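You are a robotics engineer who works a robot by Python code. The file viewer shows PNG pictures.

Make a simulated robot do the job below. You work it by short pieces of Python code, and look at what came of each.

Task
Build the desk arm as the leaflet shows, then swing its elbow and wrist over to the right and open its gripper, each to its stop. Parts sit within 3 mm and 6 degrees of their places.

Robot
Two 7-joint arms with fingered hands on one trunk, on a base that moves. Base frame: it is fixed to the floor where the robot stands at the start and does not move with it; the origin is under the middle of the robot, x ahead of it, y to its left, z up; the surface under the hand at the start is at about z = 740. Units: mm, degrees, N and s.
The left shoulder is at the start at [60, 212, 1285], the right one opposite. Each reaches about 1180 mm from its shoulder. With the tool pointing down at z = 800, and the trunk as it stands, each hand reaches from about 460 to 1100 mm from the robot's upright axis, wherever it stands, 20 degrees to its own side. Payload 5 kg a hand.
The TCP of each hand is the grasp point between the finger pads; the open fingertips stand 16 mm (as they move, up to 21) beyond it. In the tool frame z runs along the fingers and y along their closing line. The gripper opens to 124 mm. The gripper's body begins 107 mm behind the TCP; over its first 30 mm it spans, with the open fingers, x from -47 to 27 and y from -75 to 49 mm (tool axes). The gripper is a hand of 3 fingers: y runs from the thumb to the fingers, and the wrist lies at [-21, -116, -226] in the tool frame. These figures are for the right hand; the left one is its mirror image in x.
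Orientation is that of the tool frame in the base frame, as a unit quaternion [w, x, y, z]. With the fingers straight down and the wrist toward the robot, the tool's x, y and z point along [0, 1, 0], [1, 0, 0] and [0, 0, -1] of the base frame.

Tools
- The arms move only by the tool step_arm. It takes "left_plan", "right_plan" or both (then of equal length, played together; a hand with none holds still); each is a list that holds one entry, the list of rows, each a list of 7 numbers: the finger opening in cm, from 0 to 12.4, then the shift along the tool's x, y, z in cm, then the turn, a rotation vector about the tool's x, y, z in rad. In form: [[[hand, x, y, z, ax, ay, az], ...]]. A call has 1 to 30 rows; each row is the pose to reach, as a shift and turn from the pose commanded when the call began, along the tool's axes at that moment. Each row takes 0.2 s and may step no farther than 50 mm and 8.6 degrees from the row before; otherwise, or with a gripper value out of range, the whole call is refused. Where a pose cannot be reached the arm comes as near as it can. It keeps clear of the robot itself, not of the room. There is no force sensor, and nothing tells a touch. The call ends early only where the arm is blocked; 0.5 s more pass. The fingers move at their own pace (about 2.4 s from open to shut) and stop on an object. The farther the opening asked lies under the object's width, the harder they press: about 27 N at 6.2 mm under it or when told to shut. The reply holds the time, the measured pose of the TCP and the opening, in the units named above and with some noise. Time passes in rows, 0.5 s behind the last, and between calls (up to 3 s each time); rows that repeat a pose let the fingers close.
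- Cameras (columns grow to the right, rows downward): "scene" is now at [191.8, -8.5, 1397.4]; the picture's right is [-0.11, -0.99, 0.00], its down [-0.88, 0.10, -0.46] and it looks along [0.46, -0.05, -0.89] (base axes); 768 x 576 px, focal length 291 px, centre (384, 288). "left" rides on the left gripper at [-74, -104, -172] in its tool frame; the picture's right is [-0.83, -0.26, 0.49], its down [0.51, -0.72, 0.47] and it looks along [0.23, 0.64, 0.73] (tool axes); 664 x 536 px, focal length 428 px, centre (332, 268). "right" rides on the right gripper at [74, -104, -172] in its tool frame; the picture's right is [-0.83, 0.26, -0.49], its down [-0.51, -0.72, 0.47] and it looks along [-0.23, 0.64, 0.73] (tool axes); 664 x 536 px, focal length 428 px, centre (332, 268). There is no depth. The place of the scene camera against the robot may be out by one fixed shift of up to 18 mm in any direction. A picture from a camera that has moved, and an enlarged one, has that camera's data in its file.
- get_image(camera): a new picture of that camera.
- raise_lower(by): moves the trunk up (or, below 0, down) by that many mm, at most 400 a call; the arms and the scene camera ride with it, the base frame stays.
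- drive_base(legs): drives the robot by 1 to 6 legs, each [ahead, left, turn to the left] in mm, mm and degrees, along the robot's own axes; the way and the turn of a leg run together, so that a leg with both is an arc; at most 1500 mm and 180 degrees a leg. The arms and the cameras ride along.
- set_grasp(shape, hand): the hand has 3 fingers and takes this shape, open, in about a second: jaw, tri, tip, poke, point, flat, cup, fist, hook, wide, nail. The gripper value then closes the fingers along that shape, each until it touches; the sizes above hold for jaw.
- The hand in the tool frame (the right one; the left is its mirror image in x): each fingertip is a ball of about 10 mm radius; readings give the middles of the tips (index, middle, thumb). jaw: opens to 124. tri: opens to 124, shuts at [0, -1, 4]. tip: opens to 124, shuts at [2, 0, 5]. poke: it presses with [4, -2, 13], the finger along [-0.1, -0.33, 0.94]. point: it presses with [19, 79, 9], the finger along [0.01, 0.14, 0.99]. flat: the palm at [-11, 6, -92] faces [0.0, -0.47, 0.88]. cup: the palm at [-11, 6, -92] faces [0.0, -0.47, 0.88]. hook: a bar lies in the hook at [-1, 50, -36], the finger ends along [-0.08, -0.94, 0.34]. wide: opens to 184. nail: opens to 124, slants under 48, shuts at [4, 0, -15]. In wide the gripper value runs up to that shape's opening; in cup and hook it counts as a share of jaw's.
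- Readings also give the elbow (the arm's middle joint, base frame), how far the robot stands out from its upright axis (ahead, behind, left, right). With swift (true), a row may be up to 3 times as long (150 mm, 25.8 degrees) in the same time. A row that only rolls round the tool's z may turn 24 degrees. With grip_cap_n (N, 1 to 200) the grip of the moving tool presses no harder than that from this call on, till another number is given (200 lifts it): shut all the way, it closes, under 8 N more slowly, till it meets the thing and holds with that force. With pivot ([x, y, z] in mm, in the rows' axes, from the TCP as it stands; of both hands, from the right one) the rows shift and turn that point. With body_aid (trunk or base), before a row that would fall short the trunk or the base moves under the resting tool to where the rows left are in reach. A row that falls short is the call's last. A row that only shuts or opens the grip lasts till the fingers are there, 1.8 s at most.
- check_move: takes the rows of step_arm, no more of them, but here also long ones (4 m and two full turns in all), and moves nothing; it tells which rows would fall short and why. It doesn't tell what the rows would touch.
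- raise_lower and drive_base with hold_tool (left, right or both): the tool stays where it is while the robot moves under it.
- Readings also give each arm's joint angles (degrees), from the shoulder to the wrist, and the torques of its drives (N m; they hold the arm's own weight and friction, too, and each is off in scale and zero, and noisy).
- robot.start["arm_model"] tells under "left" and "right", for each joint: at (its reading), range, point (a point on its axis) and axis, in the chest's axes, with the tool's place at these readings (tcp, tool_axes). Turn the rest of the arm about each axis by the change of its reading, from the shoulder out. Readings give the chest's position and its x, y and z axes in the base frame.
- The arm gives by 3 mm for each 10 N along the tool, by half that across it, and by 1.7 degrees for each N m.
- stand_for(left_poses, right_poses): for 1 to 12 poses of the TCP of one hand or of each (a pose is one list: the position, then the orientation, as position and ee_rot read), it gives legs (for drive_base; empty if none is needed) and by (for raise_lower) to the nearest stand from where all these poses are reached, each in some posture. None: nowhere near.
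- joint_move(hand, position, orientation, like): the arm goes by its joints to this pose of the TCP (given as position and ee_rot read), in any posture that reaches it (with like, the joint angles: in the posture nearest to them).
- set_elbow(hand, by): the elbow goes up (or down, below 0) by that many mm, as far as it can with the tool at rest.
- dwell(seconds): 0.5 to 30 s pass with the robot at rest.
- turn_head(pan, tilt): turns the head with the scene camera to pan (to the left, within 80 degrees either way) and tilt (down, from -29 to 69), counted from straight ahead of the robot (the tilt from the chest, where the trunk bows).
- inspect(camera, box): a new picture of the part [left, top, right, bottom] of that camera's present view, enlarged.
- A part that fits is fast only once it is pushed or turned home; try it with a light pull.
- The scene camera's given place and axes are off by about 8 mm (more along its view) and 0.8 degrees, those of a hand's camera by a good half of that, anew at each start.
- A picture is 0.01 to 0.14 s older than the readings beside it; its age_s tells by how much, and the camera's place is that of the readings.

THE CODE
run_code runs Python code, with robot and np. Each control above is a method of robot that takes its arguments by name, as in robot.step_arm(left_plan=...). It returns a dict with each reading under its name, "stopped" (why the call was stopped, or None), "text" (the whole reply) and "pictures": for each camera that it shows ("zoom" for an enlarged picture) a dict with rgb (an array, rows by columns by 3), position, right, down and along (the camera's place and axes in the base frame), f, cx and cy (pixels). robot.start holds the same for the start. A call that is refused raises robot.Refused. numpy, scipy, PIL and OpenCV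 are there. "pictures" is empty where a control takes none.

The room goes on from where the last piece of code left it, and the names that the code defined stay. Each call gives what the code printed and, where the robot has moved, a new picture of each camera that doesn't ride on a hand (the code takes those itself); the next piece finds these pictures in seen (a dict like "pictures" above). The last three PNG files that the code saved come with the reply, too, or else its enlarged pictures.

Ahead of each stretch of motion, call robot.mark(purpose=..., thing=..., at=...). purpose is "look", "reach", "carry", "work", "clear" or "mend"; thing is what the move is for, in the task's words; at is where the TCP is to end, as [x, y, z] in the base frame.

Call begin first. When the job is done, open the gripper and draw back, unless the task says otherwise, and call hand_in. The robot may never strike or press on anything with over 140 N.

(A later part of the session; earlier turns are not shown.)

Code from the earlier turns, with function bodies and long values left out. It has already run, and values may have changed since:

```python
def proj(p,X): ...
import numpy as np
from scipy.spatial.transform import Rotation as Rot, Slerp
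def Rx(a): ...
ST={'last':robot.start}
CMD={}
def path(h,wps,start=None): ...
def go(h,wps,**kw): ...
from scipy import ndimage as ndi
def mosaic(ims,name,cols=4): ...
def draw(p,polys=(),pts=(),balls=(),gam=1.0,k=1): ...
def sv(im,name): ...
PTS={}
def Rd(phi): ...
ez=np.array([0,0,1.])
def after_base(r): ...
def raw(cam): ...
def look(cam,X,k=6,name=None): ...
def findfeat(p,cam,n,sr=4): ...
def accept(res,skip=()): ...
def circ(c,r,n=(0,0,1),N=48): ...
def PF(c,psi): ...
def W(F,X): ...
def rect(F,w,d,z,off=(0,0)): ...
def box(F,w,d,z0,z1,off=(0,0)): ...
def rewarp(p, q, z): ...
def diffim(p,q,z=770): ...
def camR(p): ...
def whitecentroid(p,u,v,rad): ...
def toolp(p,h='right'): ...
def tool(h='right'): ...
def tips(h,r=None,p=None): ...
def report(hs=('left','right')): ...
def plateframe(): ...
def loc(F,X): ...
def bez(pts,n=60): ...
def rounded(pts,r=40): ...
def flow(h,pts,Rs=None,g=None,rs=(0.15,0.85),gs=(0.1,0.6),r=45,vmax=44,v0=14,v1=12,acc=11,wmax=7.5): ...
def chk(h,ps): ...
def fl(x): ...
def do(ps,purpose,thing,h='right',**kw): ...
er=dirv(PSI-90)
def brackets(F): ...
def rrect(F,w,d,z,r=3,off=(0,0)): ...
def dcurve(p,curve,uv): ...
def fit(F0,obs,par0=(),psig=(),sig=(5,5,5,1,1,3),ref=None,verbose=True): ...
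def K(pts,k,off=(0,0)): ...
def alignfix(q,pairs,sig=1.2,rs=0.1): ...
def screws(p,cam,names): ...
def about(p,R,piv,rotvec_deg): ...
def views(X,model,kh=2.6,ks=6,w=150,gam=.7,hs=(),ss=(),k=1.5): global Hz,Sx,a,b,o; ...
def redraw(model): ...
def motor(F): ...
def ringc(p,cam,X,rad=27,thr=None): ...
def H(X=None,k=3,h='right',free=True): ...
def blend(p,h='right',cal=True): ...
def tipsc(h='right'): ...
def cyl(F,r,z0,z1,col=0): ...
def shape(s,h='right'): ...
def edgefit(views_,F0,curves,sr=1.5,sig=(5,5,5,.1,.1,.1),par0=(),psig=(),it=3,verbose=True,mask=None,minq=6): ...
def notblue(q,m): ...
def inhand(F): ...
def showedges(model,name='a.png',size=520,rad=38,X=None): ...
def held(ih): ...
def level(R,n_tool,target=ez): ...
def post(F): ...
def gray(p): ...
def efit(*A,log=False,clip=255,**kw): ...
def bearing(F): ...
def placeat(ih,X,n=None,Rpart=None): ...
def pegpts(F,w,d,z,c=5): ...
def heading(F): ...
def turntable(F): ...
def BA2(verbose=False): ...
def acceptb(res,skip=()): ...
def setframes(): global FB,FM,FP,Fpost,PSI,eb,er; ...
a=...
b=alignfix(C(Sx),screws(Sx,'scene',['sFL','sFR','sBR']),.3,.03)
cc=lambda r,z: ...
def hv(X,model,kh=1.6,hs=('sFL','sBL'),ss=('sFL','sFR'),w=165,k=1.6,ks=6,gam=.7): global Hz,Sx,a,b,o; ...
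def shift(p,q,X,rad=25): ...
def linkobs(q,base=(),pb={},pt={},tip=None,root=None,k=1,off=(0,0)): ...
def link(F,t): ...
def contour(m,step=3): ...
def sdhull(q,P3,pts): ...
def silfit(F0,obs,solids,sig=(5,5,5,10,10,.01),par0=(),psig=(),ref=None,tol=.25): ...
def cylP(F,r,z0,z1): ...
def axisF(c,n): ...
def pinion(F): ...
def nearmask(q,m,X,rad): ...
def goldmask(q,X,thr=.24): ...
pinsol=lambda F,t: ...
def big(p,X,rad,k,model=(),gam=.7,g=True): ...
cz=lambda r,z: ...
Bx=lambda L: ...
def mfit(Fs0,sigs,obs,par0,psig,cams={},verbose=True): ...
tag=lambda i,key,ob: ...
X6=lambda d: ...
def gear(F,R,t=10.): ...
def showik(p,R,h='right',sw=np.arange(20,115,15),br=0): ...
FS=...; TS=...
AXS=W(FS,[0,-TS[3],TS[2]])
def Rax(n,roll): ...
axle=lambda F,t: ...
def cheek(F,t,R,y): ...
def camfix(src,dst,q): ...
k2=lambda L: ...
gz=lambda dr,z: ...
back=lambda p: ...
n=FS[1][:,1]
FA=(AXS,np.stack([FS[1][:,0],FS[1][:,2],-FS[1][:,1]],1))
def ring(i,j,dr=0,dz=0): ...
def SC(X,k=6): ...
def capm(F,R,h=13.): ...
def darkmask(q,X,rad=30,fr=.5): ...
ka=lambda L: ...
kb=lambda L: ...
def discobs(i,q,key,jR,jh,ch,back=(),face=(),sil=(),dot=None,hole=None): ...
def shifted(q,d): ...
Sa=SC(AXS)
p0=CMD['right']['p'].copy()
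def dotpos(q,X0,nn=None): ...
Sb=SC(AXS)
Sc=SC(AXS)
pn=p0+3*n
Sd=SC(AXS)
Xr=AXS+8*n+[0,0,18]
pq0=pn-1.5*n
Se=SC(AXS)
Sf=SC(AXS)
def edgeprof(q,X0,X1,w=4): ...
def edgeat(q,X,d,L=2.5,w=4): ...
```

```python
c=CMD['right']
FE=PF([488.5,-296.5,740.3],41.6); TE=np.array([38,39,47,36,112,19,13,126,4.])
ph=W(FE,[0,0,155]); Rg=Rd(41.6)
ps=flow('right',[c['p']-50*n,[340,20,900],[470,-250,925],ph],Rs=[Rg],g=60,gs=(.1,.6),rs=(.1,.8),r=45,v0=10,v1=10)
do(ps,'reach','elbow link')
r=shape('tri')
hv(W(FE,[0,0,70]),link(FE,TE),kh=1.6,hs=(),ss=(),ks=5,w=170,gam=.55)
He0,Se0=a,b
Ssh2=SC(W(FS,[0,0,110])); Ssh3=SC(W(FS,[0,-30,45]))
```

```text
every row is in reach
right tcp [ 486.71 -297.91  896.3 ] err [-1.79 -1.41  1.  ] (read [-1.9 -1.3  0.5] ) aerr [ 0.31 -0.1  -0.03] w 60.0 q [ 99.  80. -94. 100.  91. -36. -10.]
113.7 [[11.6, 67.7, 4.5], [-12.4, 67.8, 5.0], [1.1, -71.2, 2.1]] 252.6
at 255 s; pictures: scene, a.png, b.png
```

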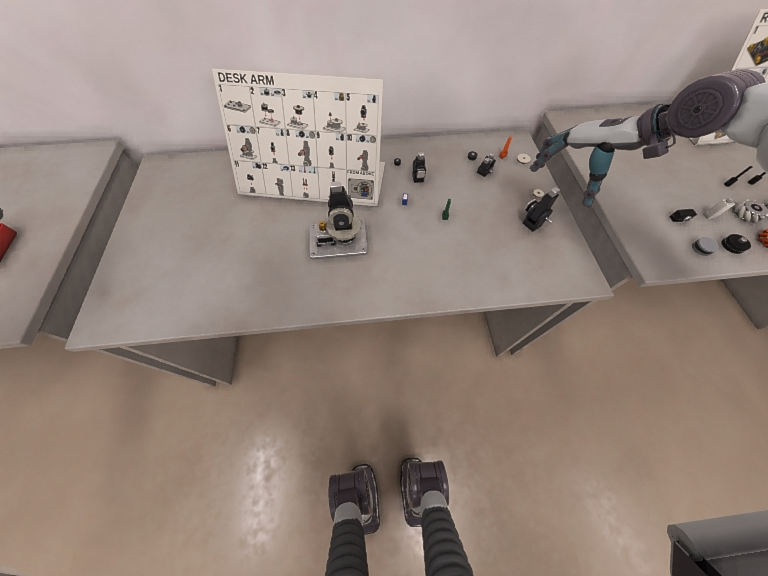

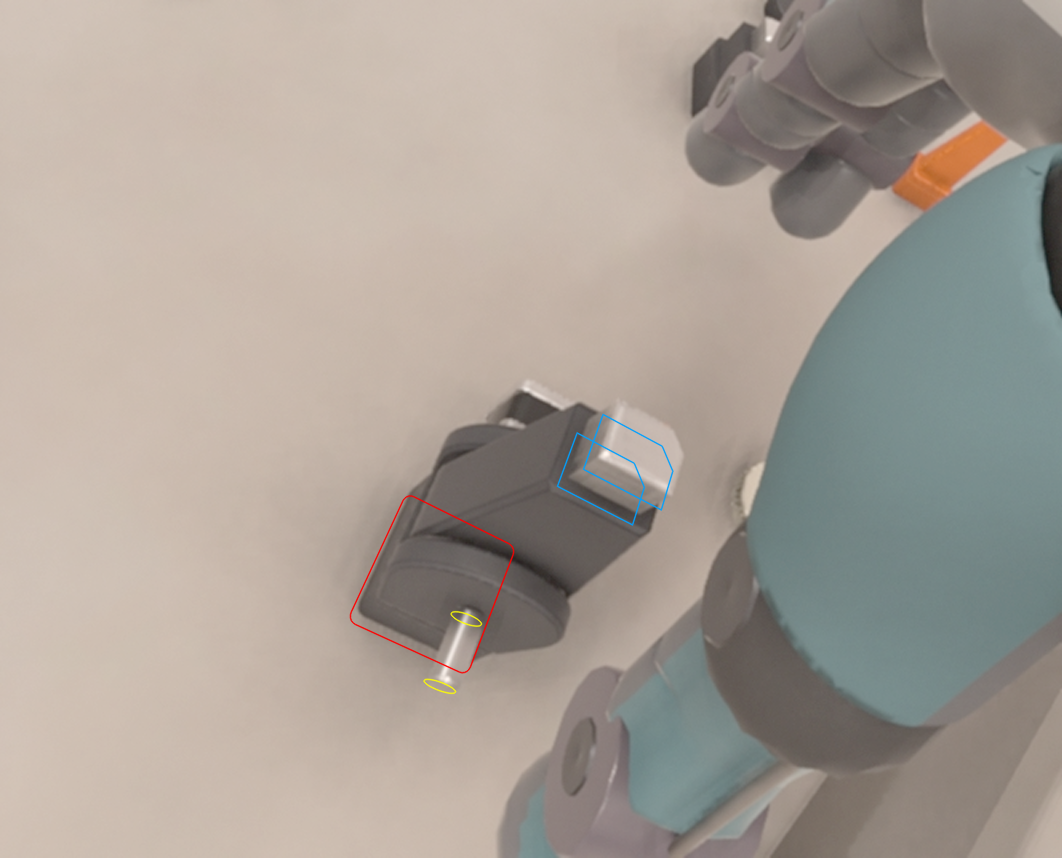

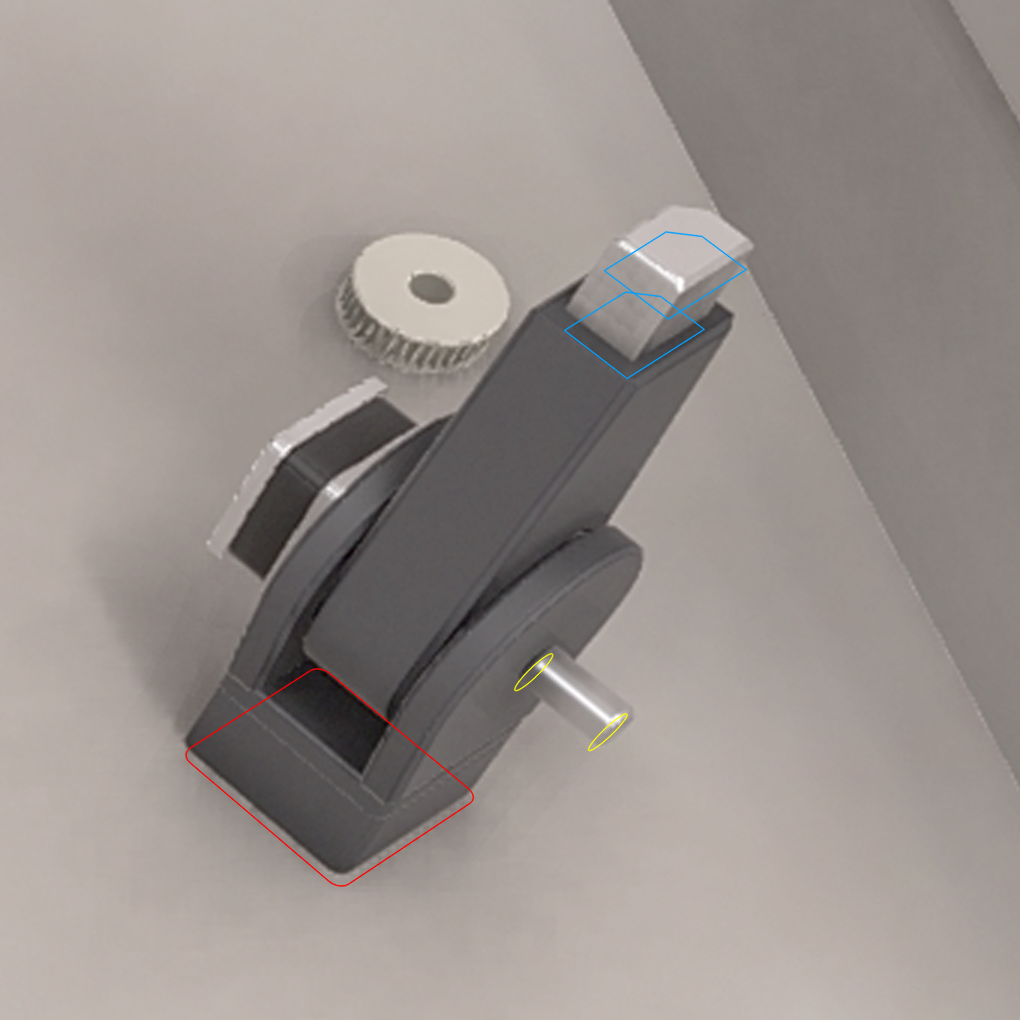

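```python
Ae=big(He0,W(FE,[0,-8,75]),125,4); Be=big(Se0,W(FE,[0,-5,22]),83,6); Bet=big(Se0,W(FE,[0,0,120]),45,8)
sv(draw(Ae,[],gam=.5),'a.png'); sv(draw(Be,[],gam=.5),'b.png'); sv(draw(Bet,[],gam=.6),'c.png')
```

```text
at 255 s; pictures: a.png, b.png, c.png
```

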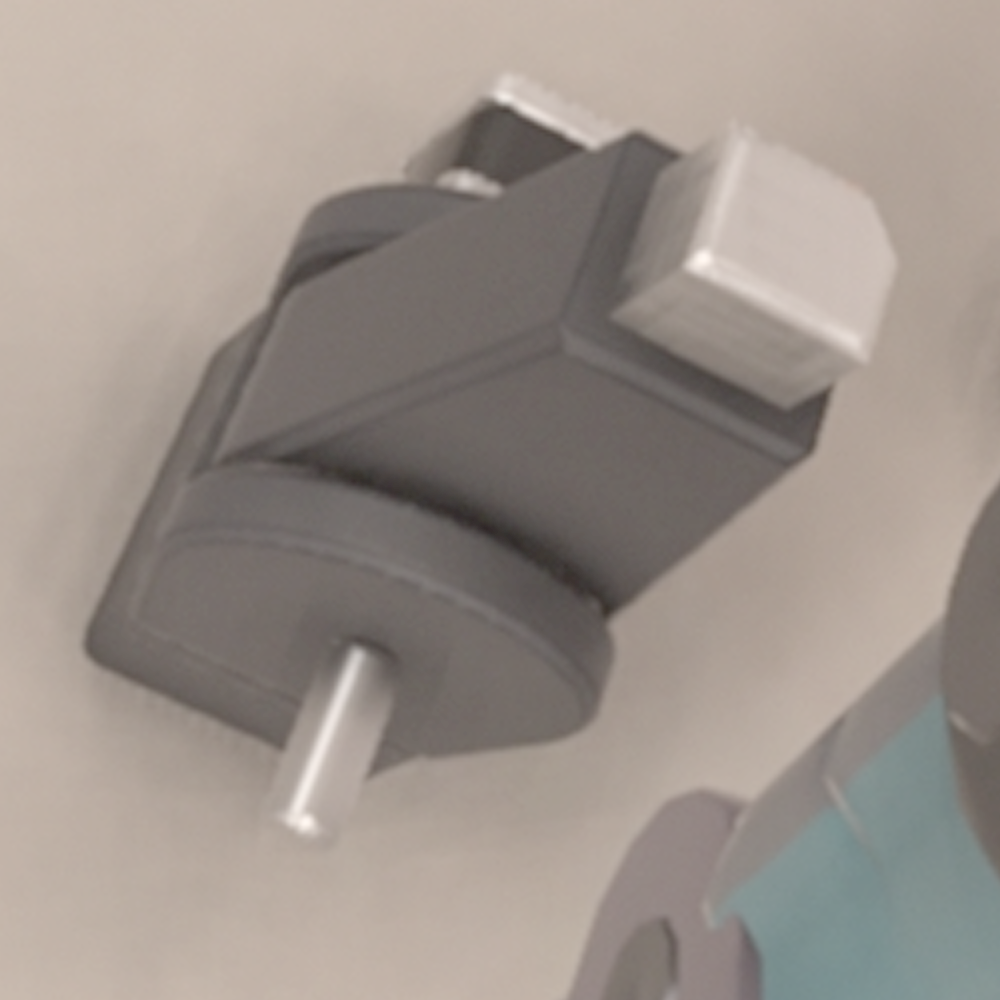

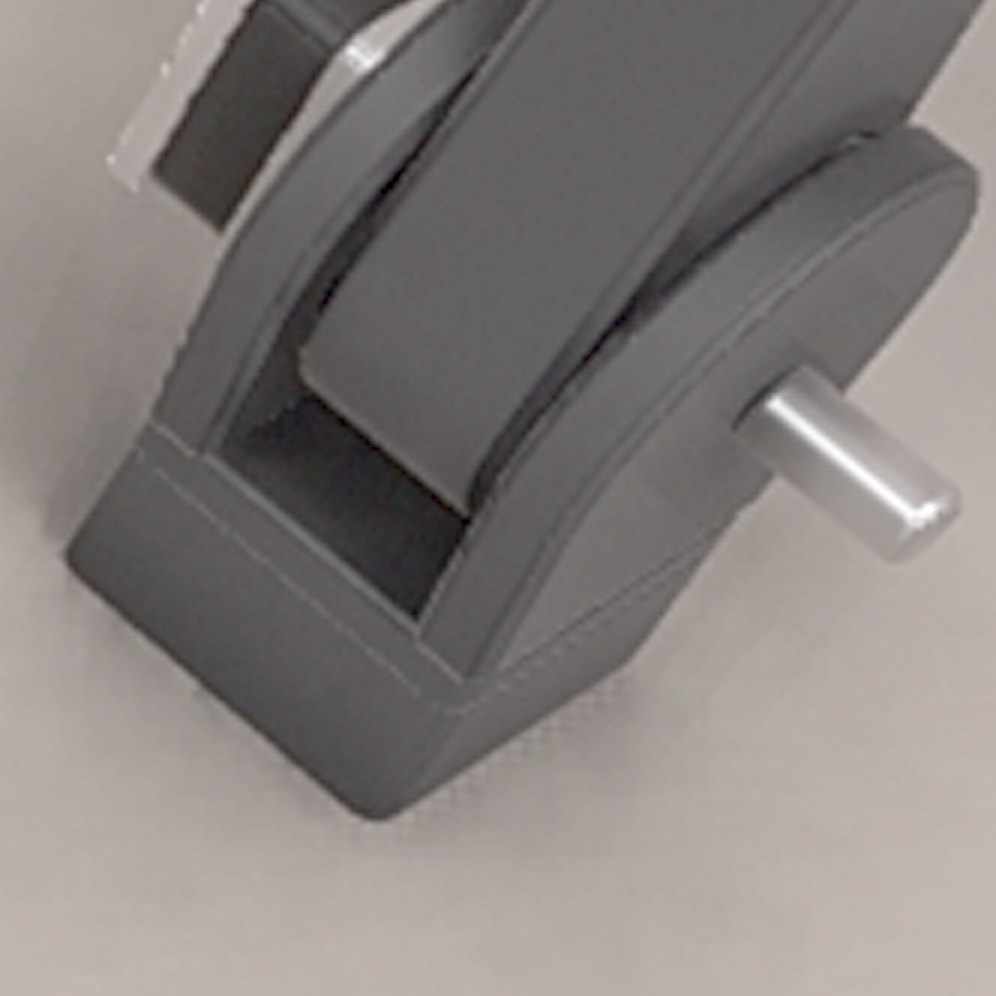

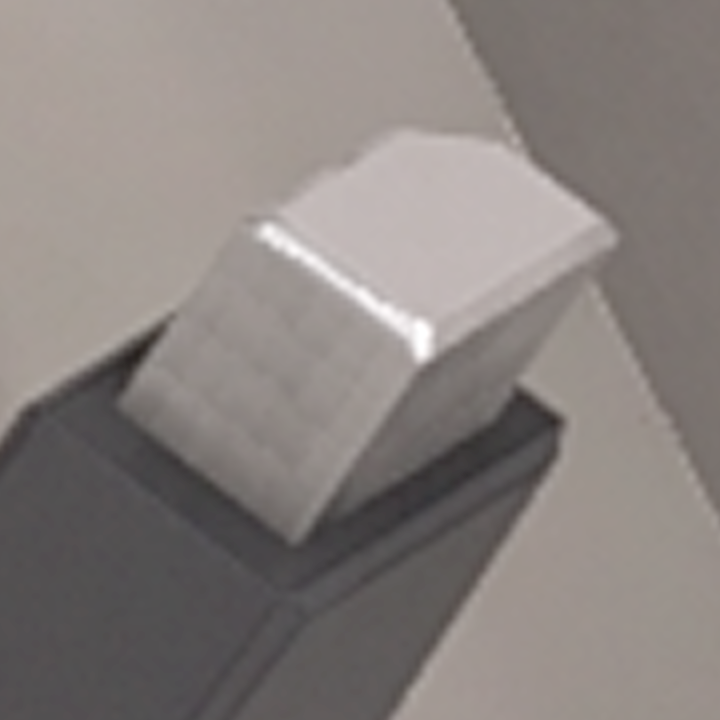

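```python
oe0=tag(0,'h0',linkobs(Ae,base=[(215,358),(180,432),(140,520),(100,605),(85,640),(95,662),(140,683),(210,716),(280,749)],tip=(298,828),pb={0:(610,318),1:(787,408),4:(662,176)},pt={0:(688,267),1:(866,360),4:(738,126),2:(897,262),3:(872,200)}))
oe0+=tag(0,'s0',linkobs(Be,base=[(66,558),(90,585),(200,684),(330,798),(372,822),(410,805),(500,745),(620,668)],tip=(925,525))+linkobs(Bet,pb={0:(293,546),1:(497,420),4:(118,405)},pt={0:(420,364),1:(620,238),4:(246,222),3:(400,132),2:(512,148)}))
(FE,),TE=mfit([FE],[(4,4,.5,.05,.05,3)],oe0,[36,37,49,36.5,114,18,14,129,4.],[3]*9,cams=dict(h0=1,s0=.5))
```

```text
pose 0 [ 490.87 -296.28  740.34] head 40.96 axis [-0.02 -0.02 57.3 ] sd [0.81 0.54 0.47 0.05 0.05 0.22]
par [ 37.23  38.9   47.96  37.74 113.46  17.88  13.6  129.24   4.14] sd [0.47 0.37 0.42 0.19 0.33 0.15 0.14 0.3  0.16]
cams {'h0': array([-0.37, -1.07,  0.4 ]), 's0': array([ 0.05,  0.19, -0.13])}
res [ 0.13  0.11 -0.09 -0.13 -0.07  0.11  0.04  0.01 -0.02  0.08 -0.36 -0.19  0.03  0.02  0.27 -0.23 -0.13  0.27  0.54 -0.09 -0.2   0.21  0.22 -0.04 -0.09  0.02
  0.09  0.15 -0.25  0.03  0.12 -0.02  0.03 -0.14 -0.09 -0.06 -0.06  0.25 -0.29 -0.36  0.11  0.42  0.19  0.13 -0.26  0.06  0.05 -0.12  0.21 -0.19 -0.01 -1.2
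 -0.26]
at 255 s; pictures: none, as the robot has not moved
```

```python
Rg=Rd(heading(FE)); pg=W(FE,[0,0,100.5])+[.4,.8,0]
ps=path('right',[dict(p=pg+[0,0,34],R=Rg,g=40,n=4),dict(p=pg+[0,0,10],v=8),dict(p=pg,g=33,n=2)])
do(ps,'reach','elbow link')
go('right',[dict(g=25,n=1),dict(g=19,n=1),dict(g=10,n=2)])
hv(W(FE,[0,0,70]),link(FE,TE),kh=1.6,hs=(),ss=(),ks=5,w=170,gam=.55)
print(ST['last']['right_fingertips'])
```

```text
every row is in reach
right tcp [ 491.96 -294.26  840.05] err [ 0.72  1.25 -0.79] (read [-0.54  0.11 -1.24] ) aerr [ 0.26 -0.04  0.08] w 32.6 q [ 94.  77. -94.  97.  89. -31. -10.]
right tcp [ 490.95 -294.68  840.56] err [-0.29  0.83 -0.28] (read [ 1.46  0.31 -0.54] ) aerr [ 0.25 -0.    0.04] w 20.3 q [ 94.  77. -94.  97.  89. -31. -10.]
[[11.4, 19.1, 4.6], [-13.1, 19.4, 4.8], [0.4, -17.1, 2.3]]
at 260 s; pictures: scene, a.png, b.png
```

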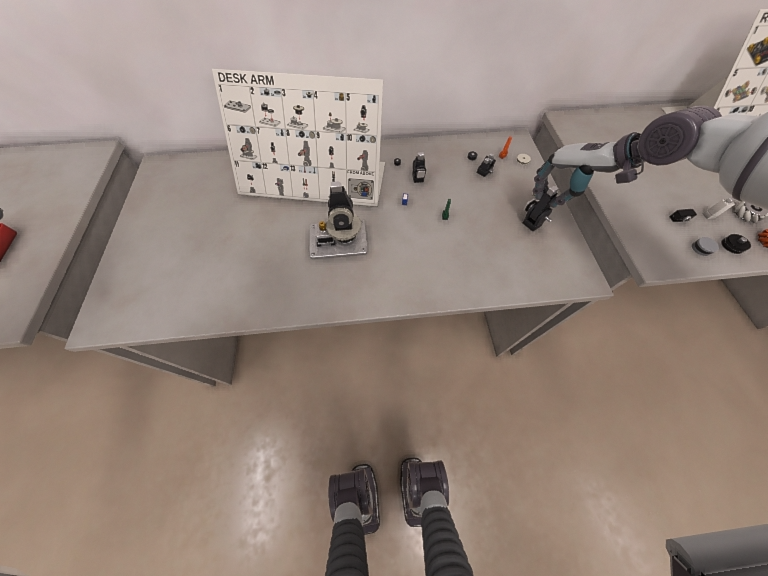

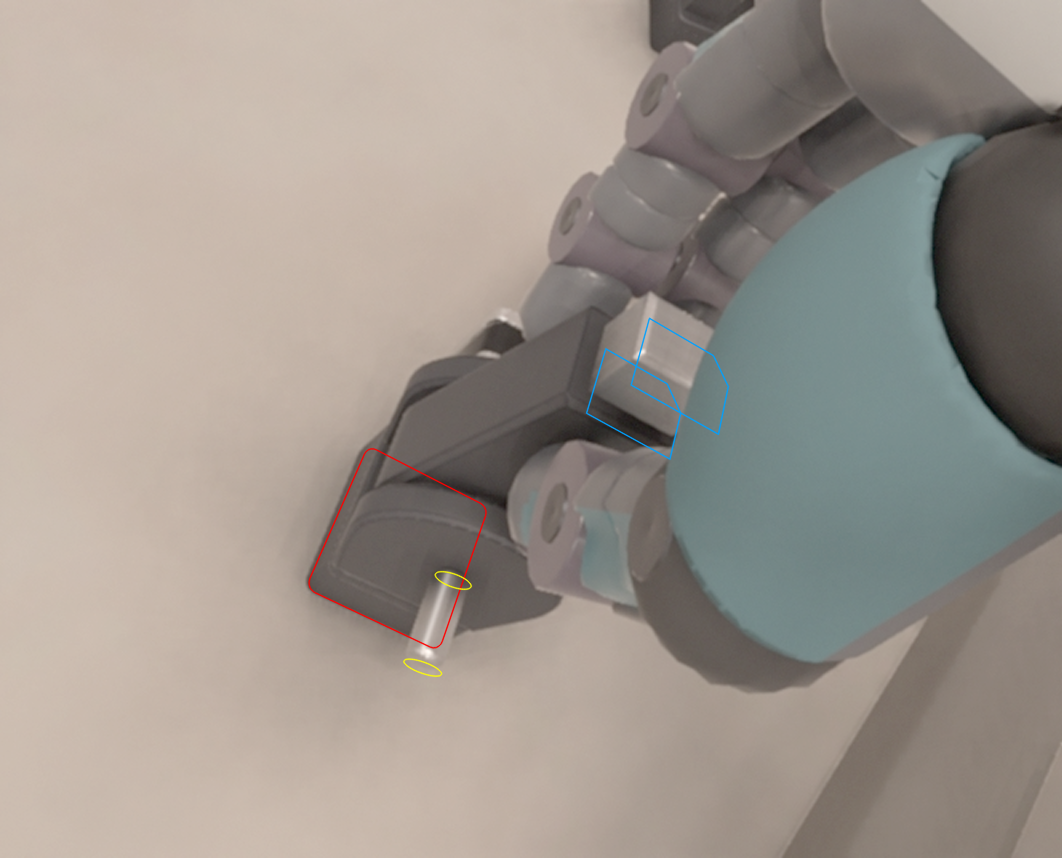

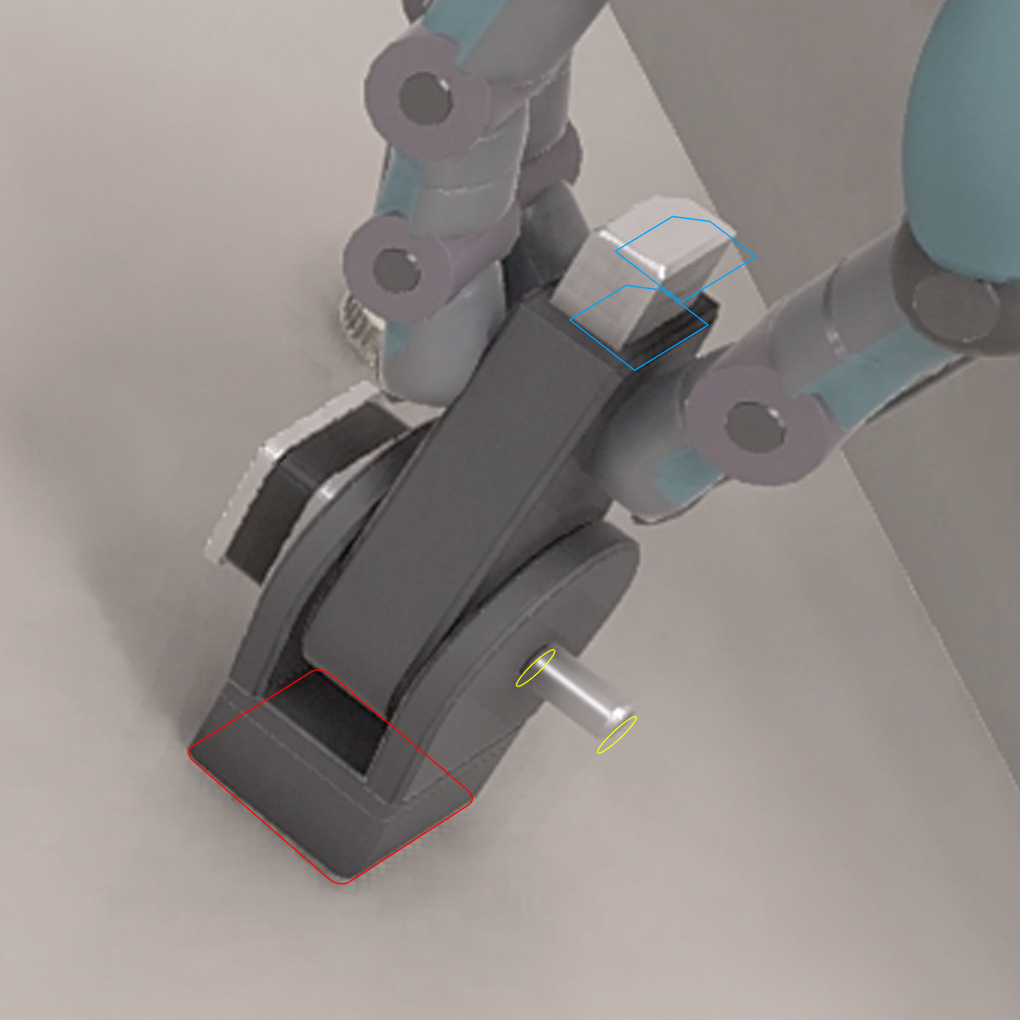

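```python
FEg=(FE[0]+[0,0,.6],FE[1]@Rx(-1.7)); ih=inhand(FEg); print(ih[0])
FPS=(W(FS,[0,0,TS[4]]),FS[1]); print(FPS[0])
p1,R1=placeat(ih,FPS[0]+[0,0,16+6],Rpart=FPS[1]); print(p1); c=CMD['right']
ps=flow('right',[np.r_[c['p'][:2],930],[405,90,1068],np.r_[p1[:2],1068],p1],Rs=[R1],r=45,v0=8,v1=7,vmax=42,acc=9)
for p,R,g in ps[::3]: print(np.round(p))
do(ps,'carry','elbow link')
Fh=held(ih)
pegm=lambda F,t:[(pegpts(F,t[5],t[6],t[4],t[8]),1)]
hv(W(Fh,[0,0,25]),link(Fh,TE)+pegm(FS,TS),kh=1.5,hs=(),ss=('sFL','sFR'),ks=4.5,w=170,gam=.55)
print(ST['last']['right_fingertips'])
```

```text
[-0.34 -0.78 99.9 ]
[380.14 212.9  918.07]
[ 377.86  212.72 1039.94]
[ 491. -296.  853.]
[ 486. -274.  934.]
[ 462. -163.  978.]
[ 436.  -50. 1018.]
[ 411.   64. 1058.]
[ 386.  178. 1068.]
[ 378.  213. 1040.]
every row is in reach
right tcp [ 376.52  213.86 1040.72] err [-1.34  1.15  0.77] (read [-1.76 -0.02  0.26] ) aerr [ 0.15 -0.1   0.36] w 19.7 q [110.  29. -89. 115.  48. -88.  87.]
cam shift [ 0.01 -0.04  0.04 -0.   -0.   -0.  ] res [-0.04  0.03  0.05 -0.03]
[[12.6, 18.1, 5.3], [-13.1, 19.4, 4.8], [0.5, -17.9, 3.1]]
at 265 s; pictures: scene, a.png, b.png
```

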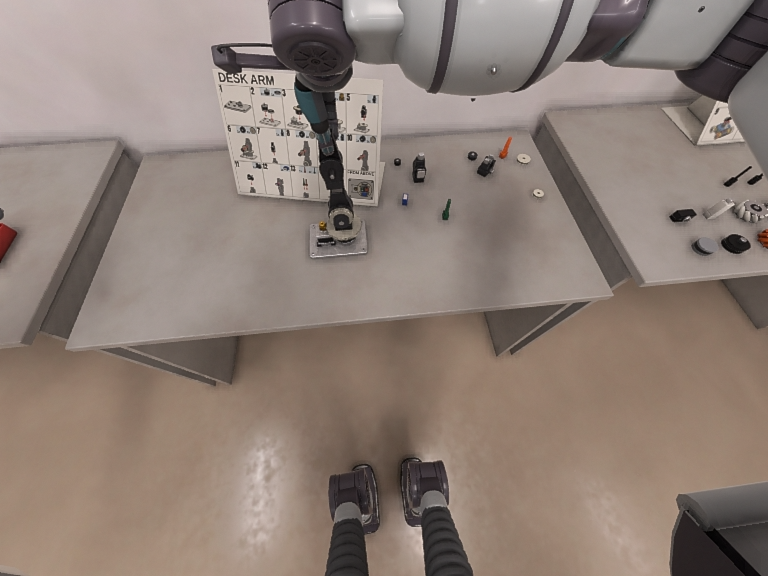

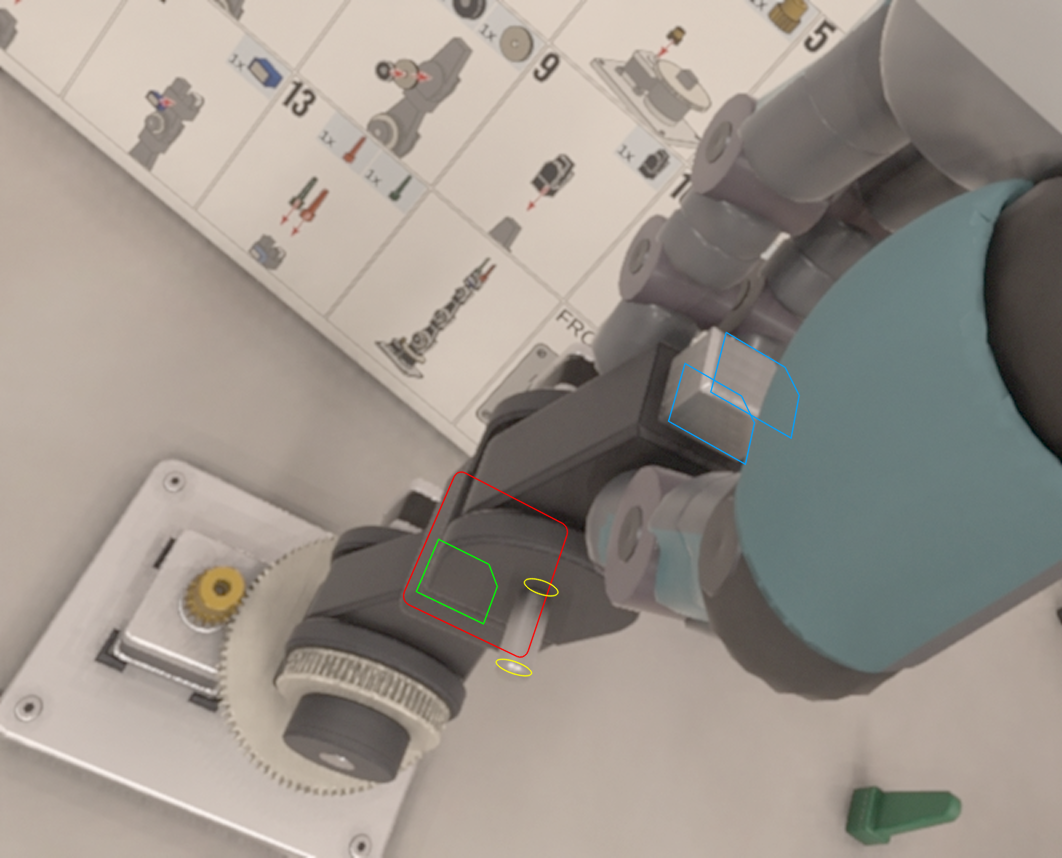

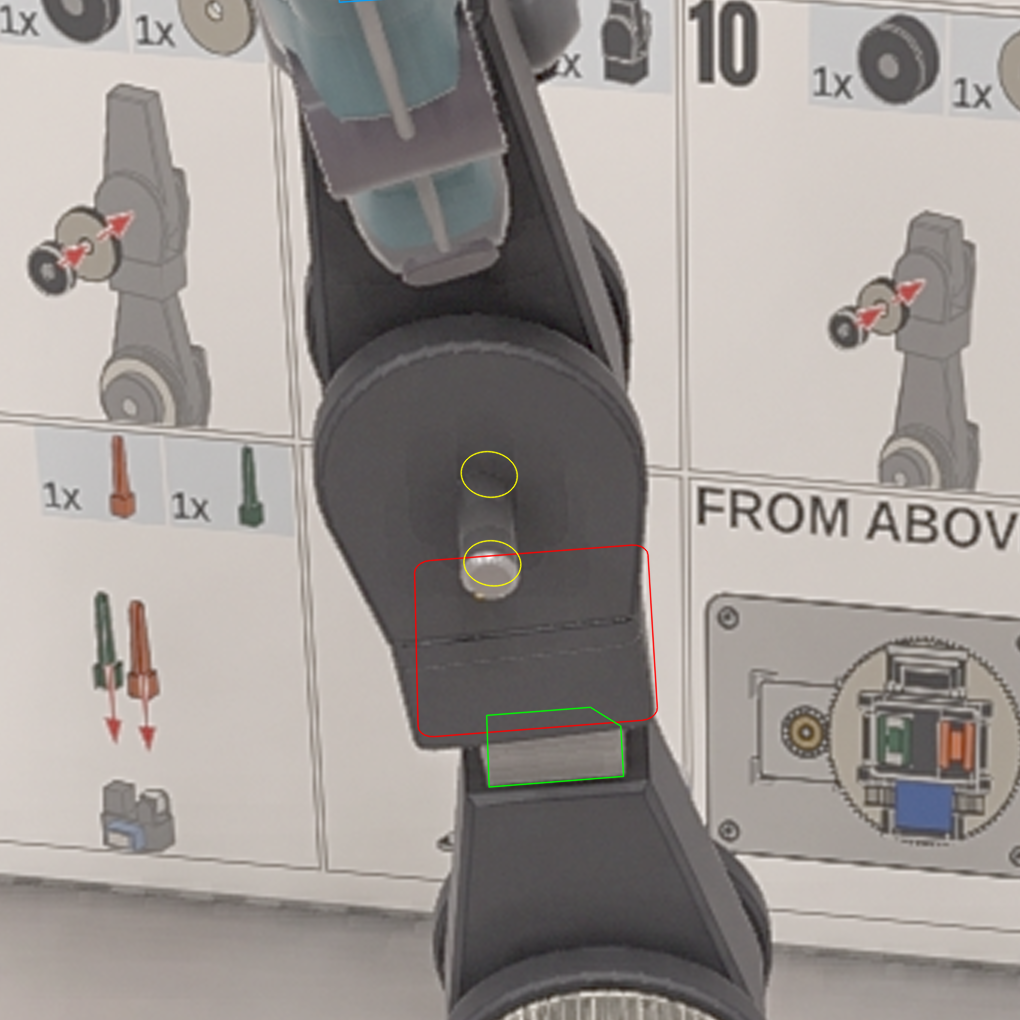

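```python
def handalign(q,names=('sFL','sBL','sFR'),extra=(),sig=1.0,rs=.12):
    prs=[]
    for nm in names:
        p=look('right',PTS[nm],4); f=findfeat(p,'right',nm,4)
        if f is not None and .4<f[1]<1.15: prs.append((PTS[nm],(f[0]-[p['cx'],p['cy']])*q['f']/p['f']+[q['cx'],q['cy']]))
        else: print('miss',nm,f)
    return alignfix(q,prs+list(extra),sig,rs)
DOTL=AXS-4.8*n
a2=handalign(a)
print('dot',proj(a2,DOTL)*1.6)
A=big(a2,W(Fh,[0,-12,22]),125,4); At=big(a2,W(Fh,[0,0,120]),80,4); B=big(b,W(Fh,[0,-20,15]),83,6)
sv(draw(A,[],gam=.45),'a.png'); sv(draw(B,[],gam=.45),'b.png'); mosaic([draw(At,[],gam=.55),draw(big(a2,DOTL,80,4),capm((AXS-4.2*n,FA[1]),18.6,12.1)+gear((AXS+8.7*n,FA[1]),26.8,9.2),gam=.55)],'c.png')
```

```text
miss sFR None
cam shift [-1.2   0.07  0.75  0.02  0.06  0.05] res [-0.    0.08  0.   -0.09]
dot [337.05 758.81]
at 265 s; pictures: a.png, b.png, c.png
```

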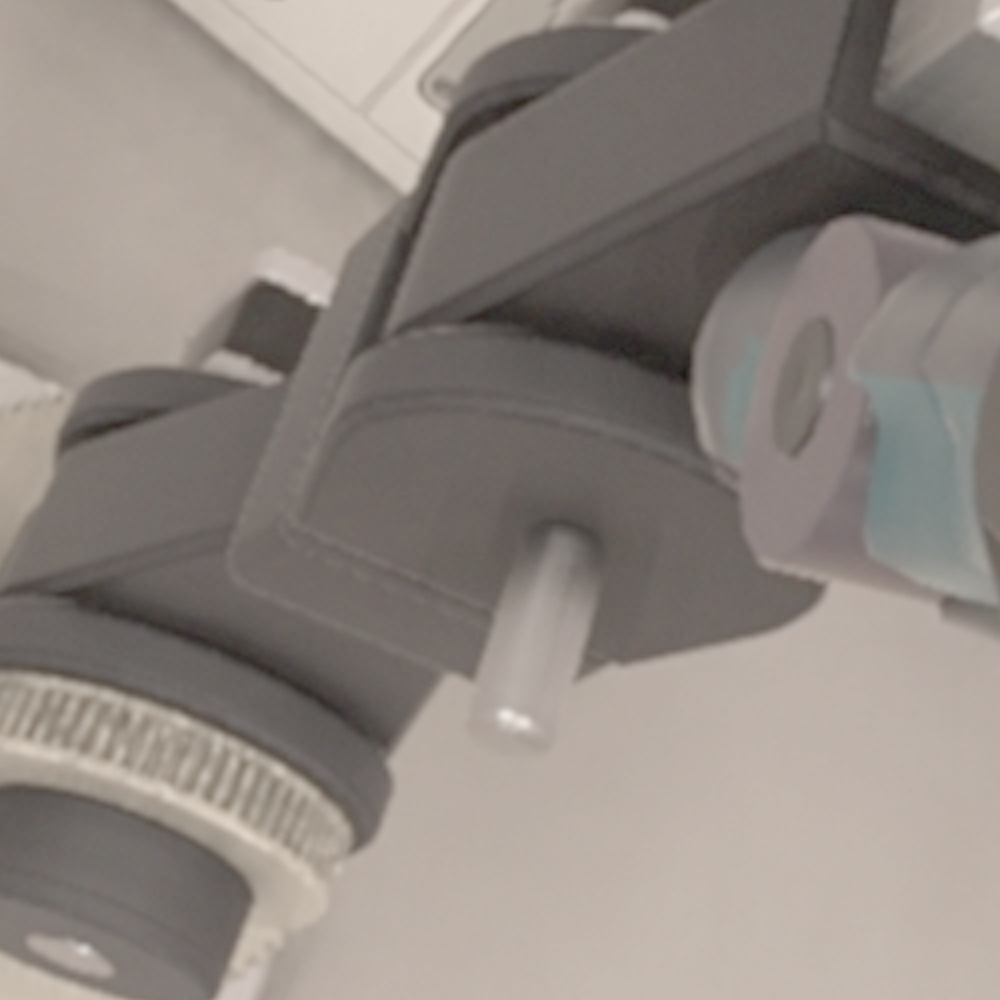

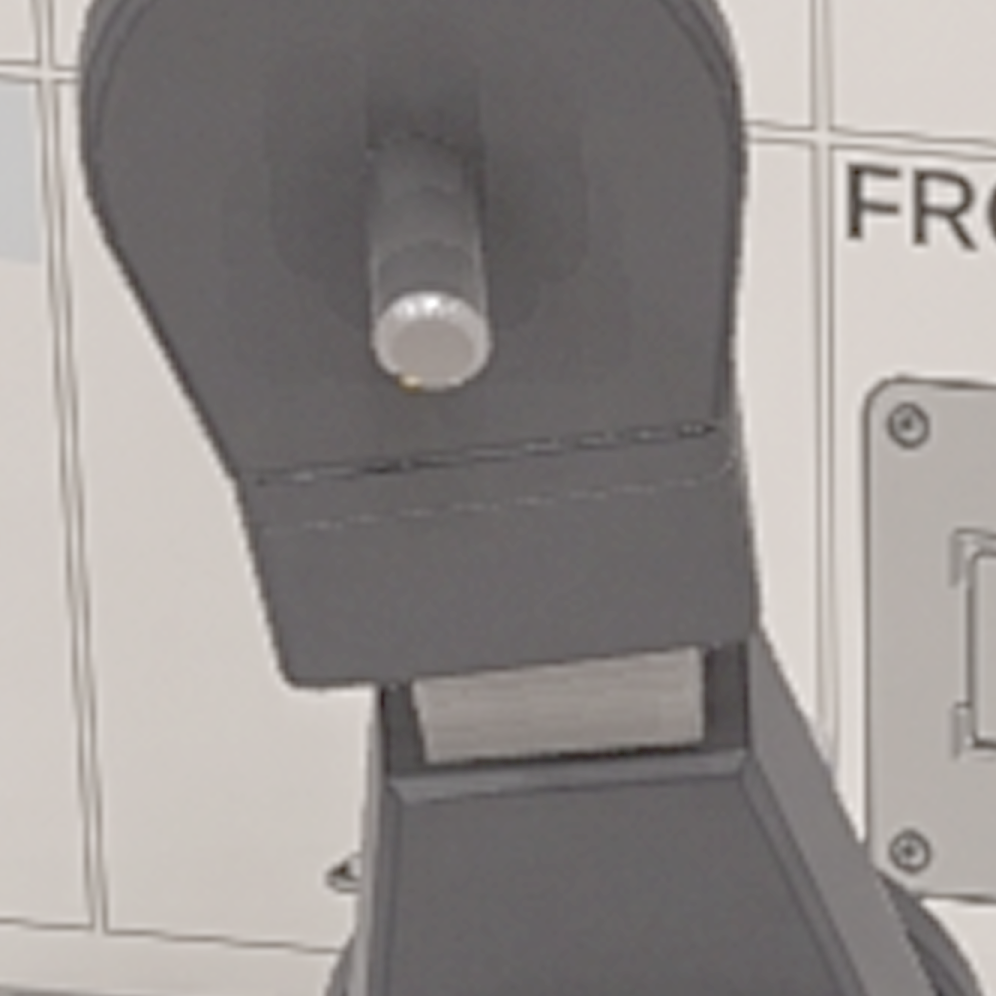

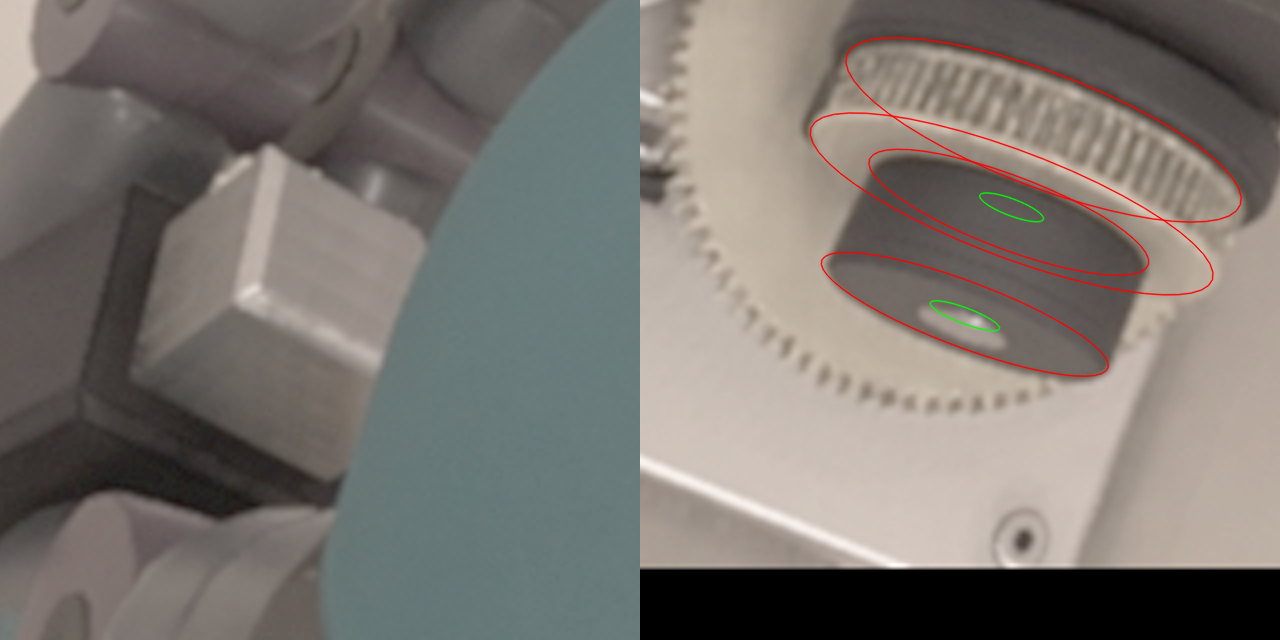

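```python
oe1=tag(1,'h1',linkobs(A,base=[(345,262),(320,325),(280,420),(245,505),(229,555),(238,582),(290,603),(360,633),(440,668)],tip=(510,728))+linkobs(At,pb={0:(130,372),1:(330,480),4:(163,222)},pt={0:(232,302),4:(268,144)}))
oe1+=tag(1,'s1',linkobs(B,base=[(283,676),(300,688),(370,684),(560,663),(700,648),(745,643),(760,625)],tip=(433,341)))
(FE0,Fq),TE=mfit([FE,Fh],[(3,3,.5,.05,.05,2),(3,3,3,2,2,2)],oe0+oe1,TE,[3]*9,cams=dict(h0=1,s0=.5,h1=.4,s1=.1))
pgm,_=fit(FPS,[(B,lambda F,p:pegpts(F,TS[5],TS[6],0,5)[0],[(427,763)]),(B,lambda F,p:pegpts(F,TS[5],TS[6],0,5)[1],[(703,741)])],sig=(2,.5,.3,.01,.01,.5),ref=FPS)
print('rel',loc(FPS,Fq[0]),np.degrees(Rot.from_matrix(FPS[1].T@Fq[1]).as_rotvec()))
```

```text
pose 0 [ 491.19 -296.4   740.3 ] head 41.04 axis [-0.03 -0.03 57.3 ] sd [0.76 0.53 0.46 0.05 0.05 0.22]
pose 1 [377.33 213.2  940.43] head 14.68 axis [ 0.42  0.9  57.29] sd [0.22 0.52 0.53 0.18 0.13 0.27]
par [ 37.45  39.21  47.54  37.75 113.34  18.05  13.74 129.07   4.21] sd [0.31 0.33 0.38 0.19 0.28 0.14 0.13 0.27 0.18]
cams {'h0': array([-0.31, -1.23,  0.58]), 's0': array([ 0.06,  0.22, -0.08]), 'h1': array([-0.01, -0.18, -0.17]), 's1': array([0.  , 0.01, 0.01])}
res [ 0.1   0.1  -0.09 -0.12 -0.06  0.1   0.04  0.02  0.01  0.01 -0.32 -0.07  0.13 -0.02  0.15 -0.35 -0.06  0.35  0.69 -0.18 -0.3   0.29  0.28 -0.02 -0.15  0.07
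  0.04  0.02 -0.17  0.13  0.24  0.02 -0.03 -0.18 -0.11 -0.2   0.08  0.28 -0.23 -0.21  0.05  0.3   0.15  0.13 -0.15  0.19  0.05 -0.27  0.22 -0.27 -0.07 -1.16
 -0.3  -0.14 -0.14  0.11  0.25 -0.07  0.24  0.02  0.01  0.07 -0.15  0.21  0.02  0.26 -0.19 -0.48  0.55  0.52  0.05 -0.52 -0.11  0.16  0.02 -0.13 -0.08 -0.06
 -0.    0.13 -0.18 -0.14 -0.62]
pos [380.22 212.88 918.11] loc [0.04 0.08 0.04] rot [-0.    0.    0.02] par [] sd [0.33 0.31 0.26 0.01 0.01 0.46]
res mm [ 0.31 -0.01 -0.31  0.04]
rel [-0.92 -2.65 22.36] [-0.7  -0.78  1.79]
at 265 s; pictures: none, as the robot has not moved
```

```python
ih=inhand(Fq)
pa,Ra=placeat(ih,FPS[0]+[0,0,18],Rpart=FPS[1]); print(pa)
do(path('right',[dict(p=pa,R=Ra,n=2),dict(p=pa-[0,0,8],v=2.7)]),'carry','elbow link')
Fh=held(ih)
hv(W(Fh,[0,0,25]),link(Fh,TE)+pegm(FS,TS),kh=1.5,hs=(),ss=('sFL','sFR'),ks=4.5,w=130,gam=.55)
print(ST['last']['right_fingertips'])
```

```text
[ 379.75  210.83 1035.56]
every row is in reach
right tcp [ 379.17  211.24 1028.18] err [-0.59  0.42  0.62] (read [0.15 1.07 0.34] ) aerr [-0.33  0.21  0.19] w 19.7 q [109.  29. -90. 115.  47. -88.  89.]
cam shift [ 0.01 -0.    0.01 -0.   -0.    0.  ] res [-0.    0.02  0.   -0.02]
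[[12.6, 18.1, 5.3], [-12.9, 20.5, 4.3], [0.5, -17.9, 3.1]]
at 266 s; pictures: scene, a.png, b.png
```

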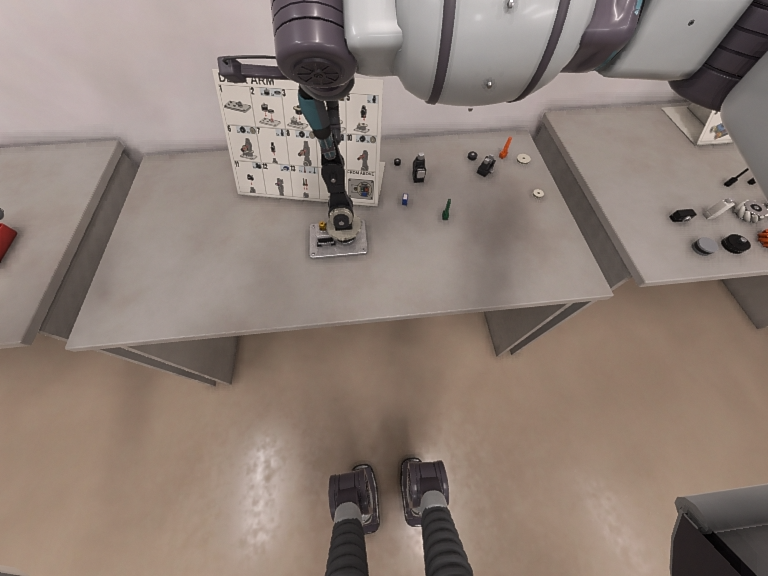

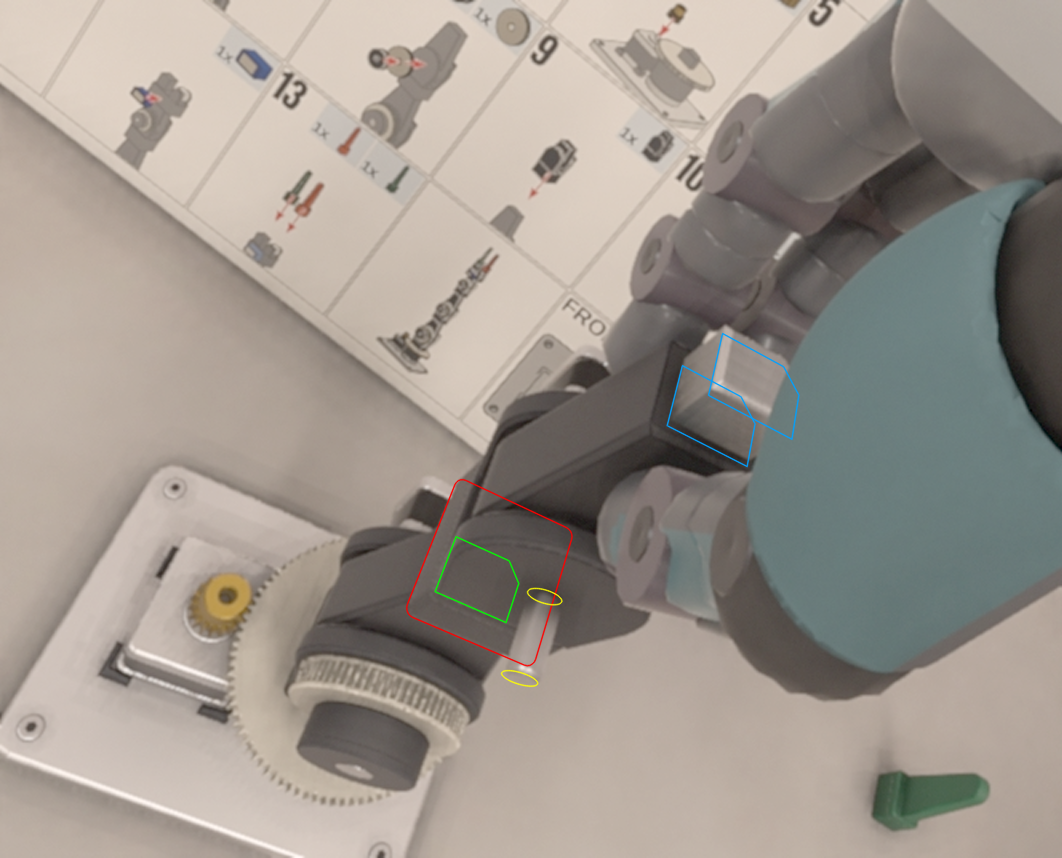

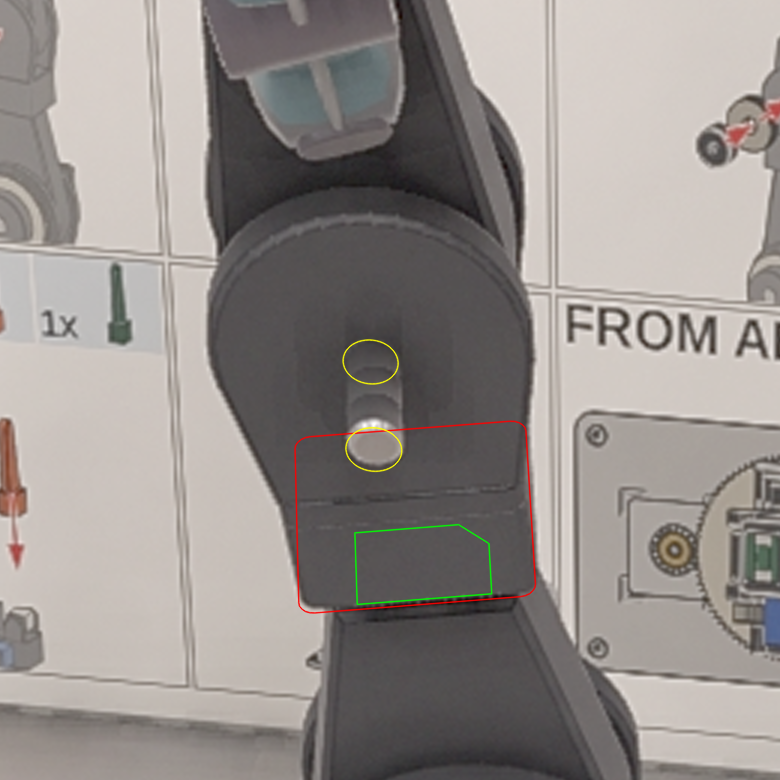

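```python
p0=CMD['right']['p'].copy(); FEm=(FPS[0].copy(),FPS[1]); Xv=W(FEm,[0,-20,0])
def seat(q,F,t,X2):
    """height of the axle tip's lower edge and of a fixed edge below, along z"""
    return edgeat(q,W(F,[0,-t[3]+.6,t[2]-4]),ez,3,2),edgeat(q,X2,ez,2,3)
Xref=AXS+17.8*n+26.8*ez
do(path('right',[dict(p=p0-[0,0,13],v=4.5)]),'carry','elbow link'); Sa=SC(Xv,4.5); print(seat(Sa,FEm,TE,Xref))
do(path('right',[dict(p=p0-[0,0,20],v=3.5)]),'work','elbow link'); Sb=SC(Xv,4.5); print(seat(Sb,FEm,TE,Xref))
print(ST['last']['right_fingertips'])
mosaic([draw(big(q,W(FEm,[0,-20,25]),100,3),link(FEm,TE),gam=.55) for q in (Sa,Sb)],'a.png')
```

```text
every row is in reach
right tcp [ 378.15  210.5  1018.99] err [-1.61 -0.33  4.42] (read [-1.35  0.77  4.44] ) aerr [-0.03 -0.05  0.09] w 19.8 q [108.  29. -90. 115.  45. -88.  89.]
(np.float64(0.4), np.float64(-0.27))
every row is in reach
right tcp [ 377.76  211.55 1017.26] err [-1.99  0.72  9.7 ] (read [-1.85  0.97 10.74] ) aerr [ 0.08 -0.23  0.1 ] w 20.4 q [108.  29. -90. 115.  45. -88.  89.]
(np.float64(0.54), np.float64(-0.09))
[[13.2, 17.9, 4.3], [-11.9, 19.3, 3.6], [-0.1, -17.2, 1.7]]
at 268 s; pictures: scene, a.png
```

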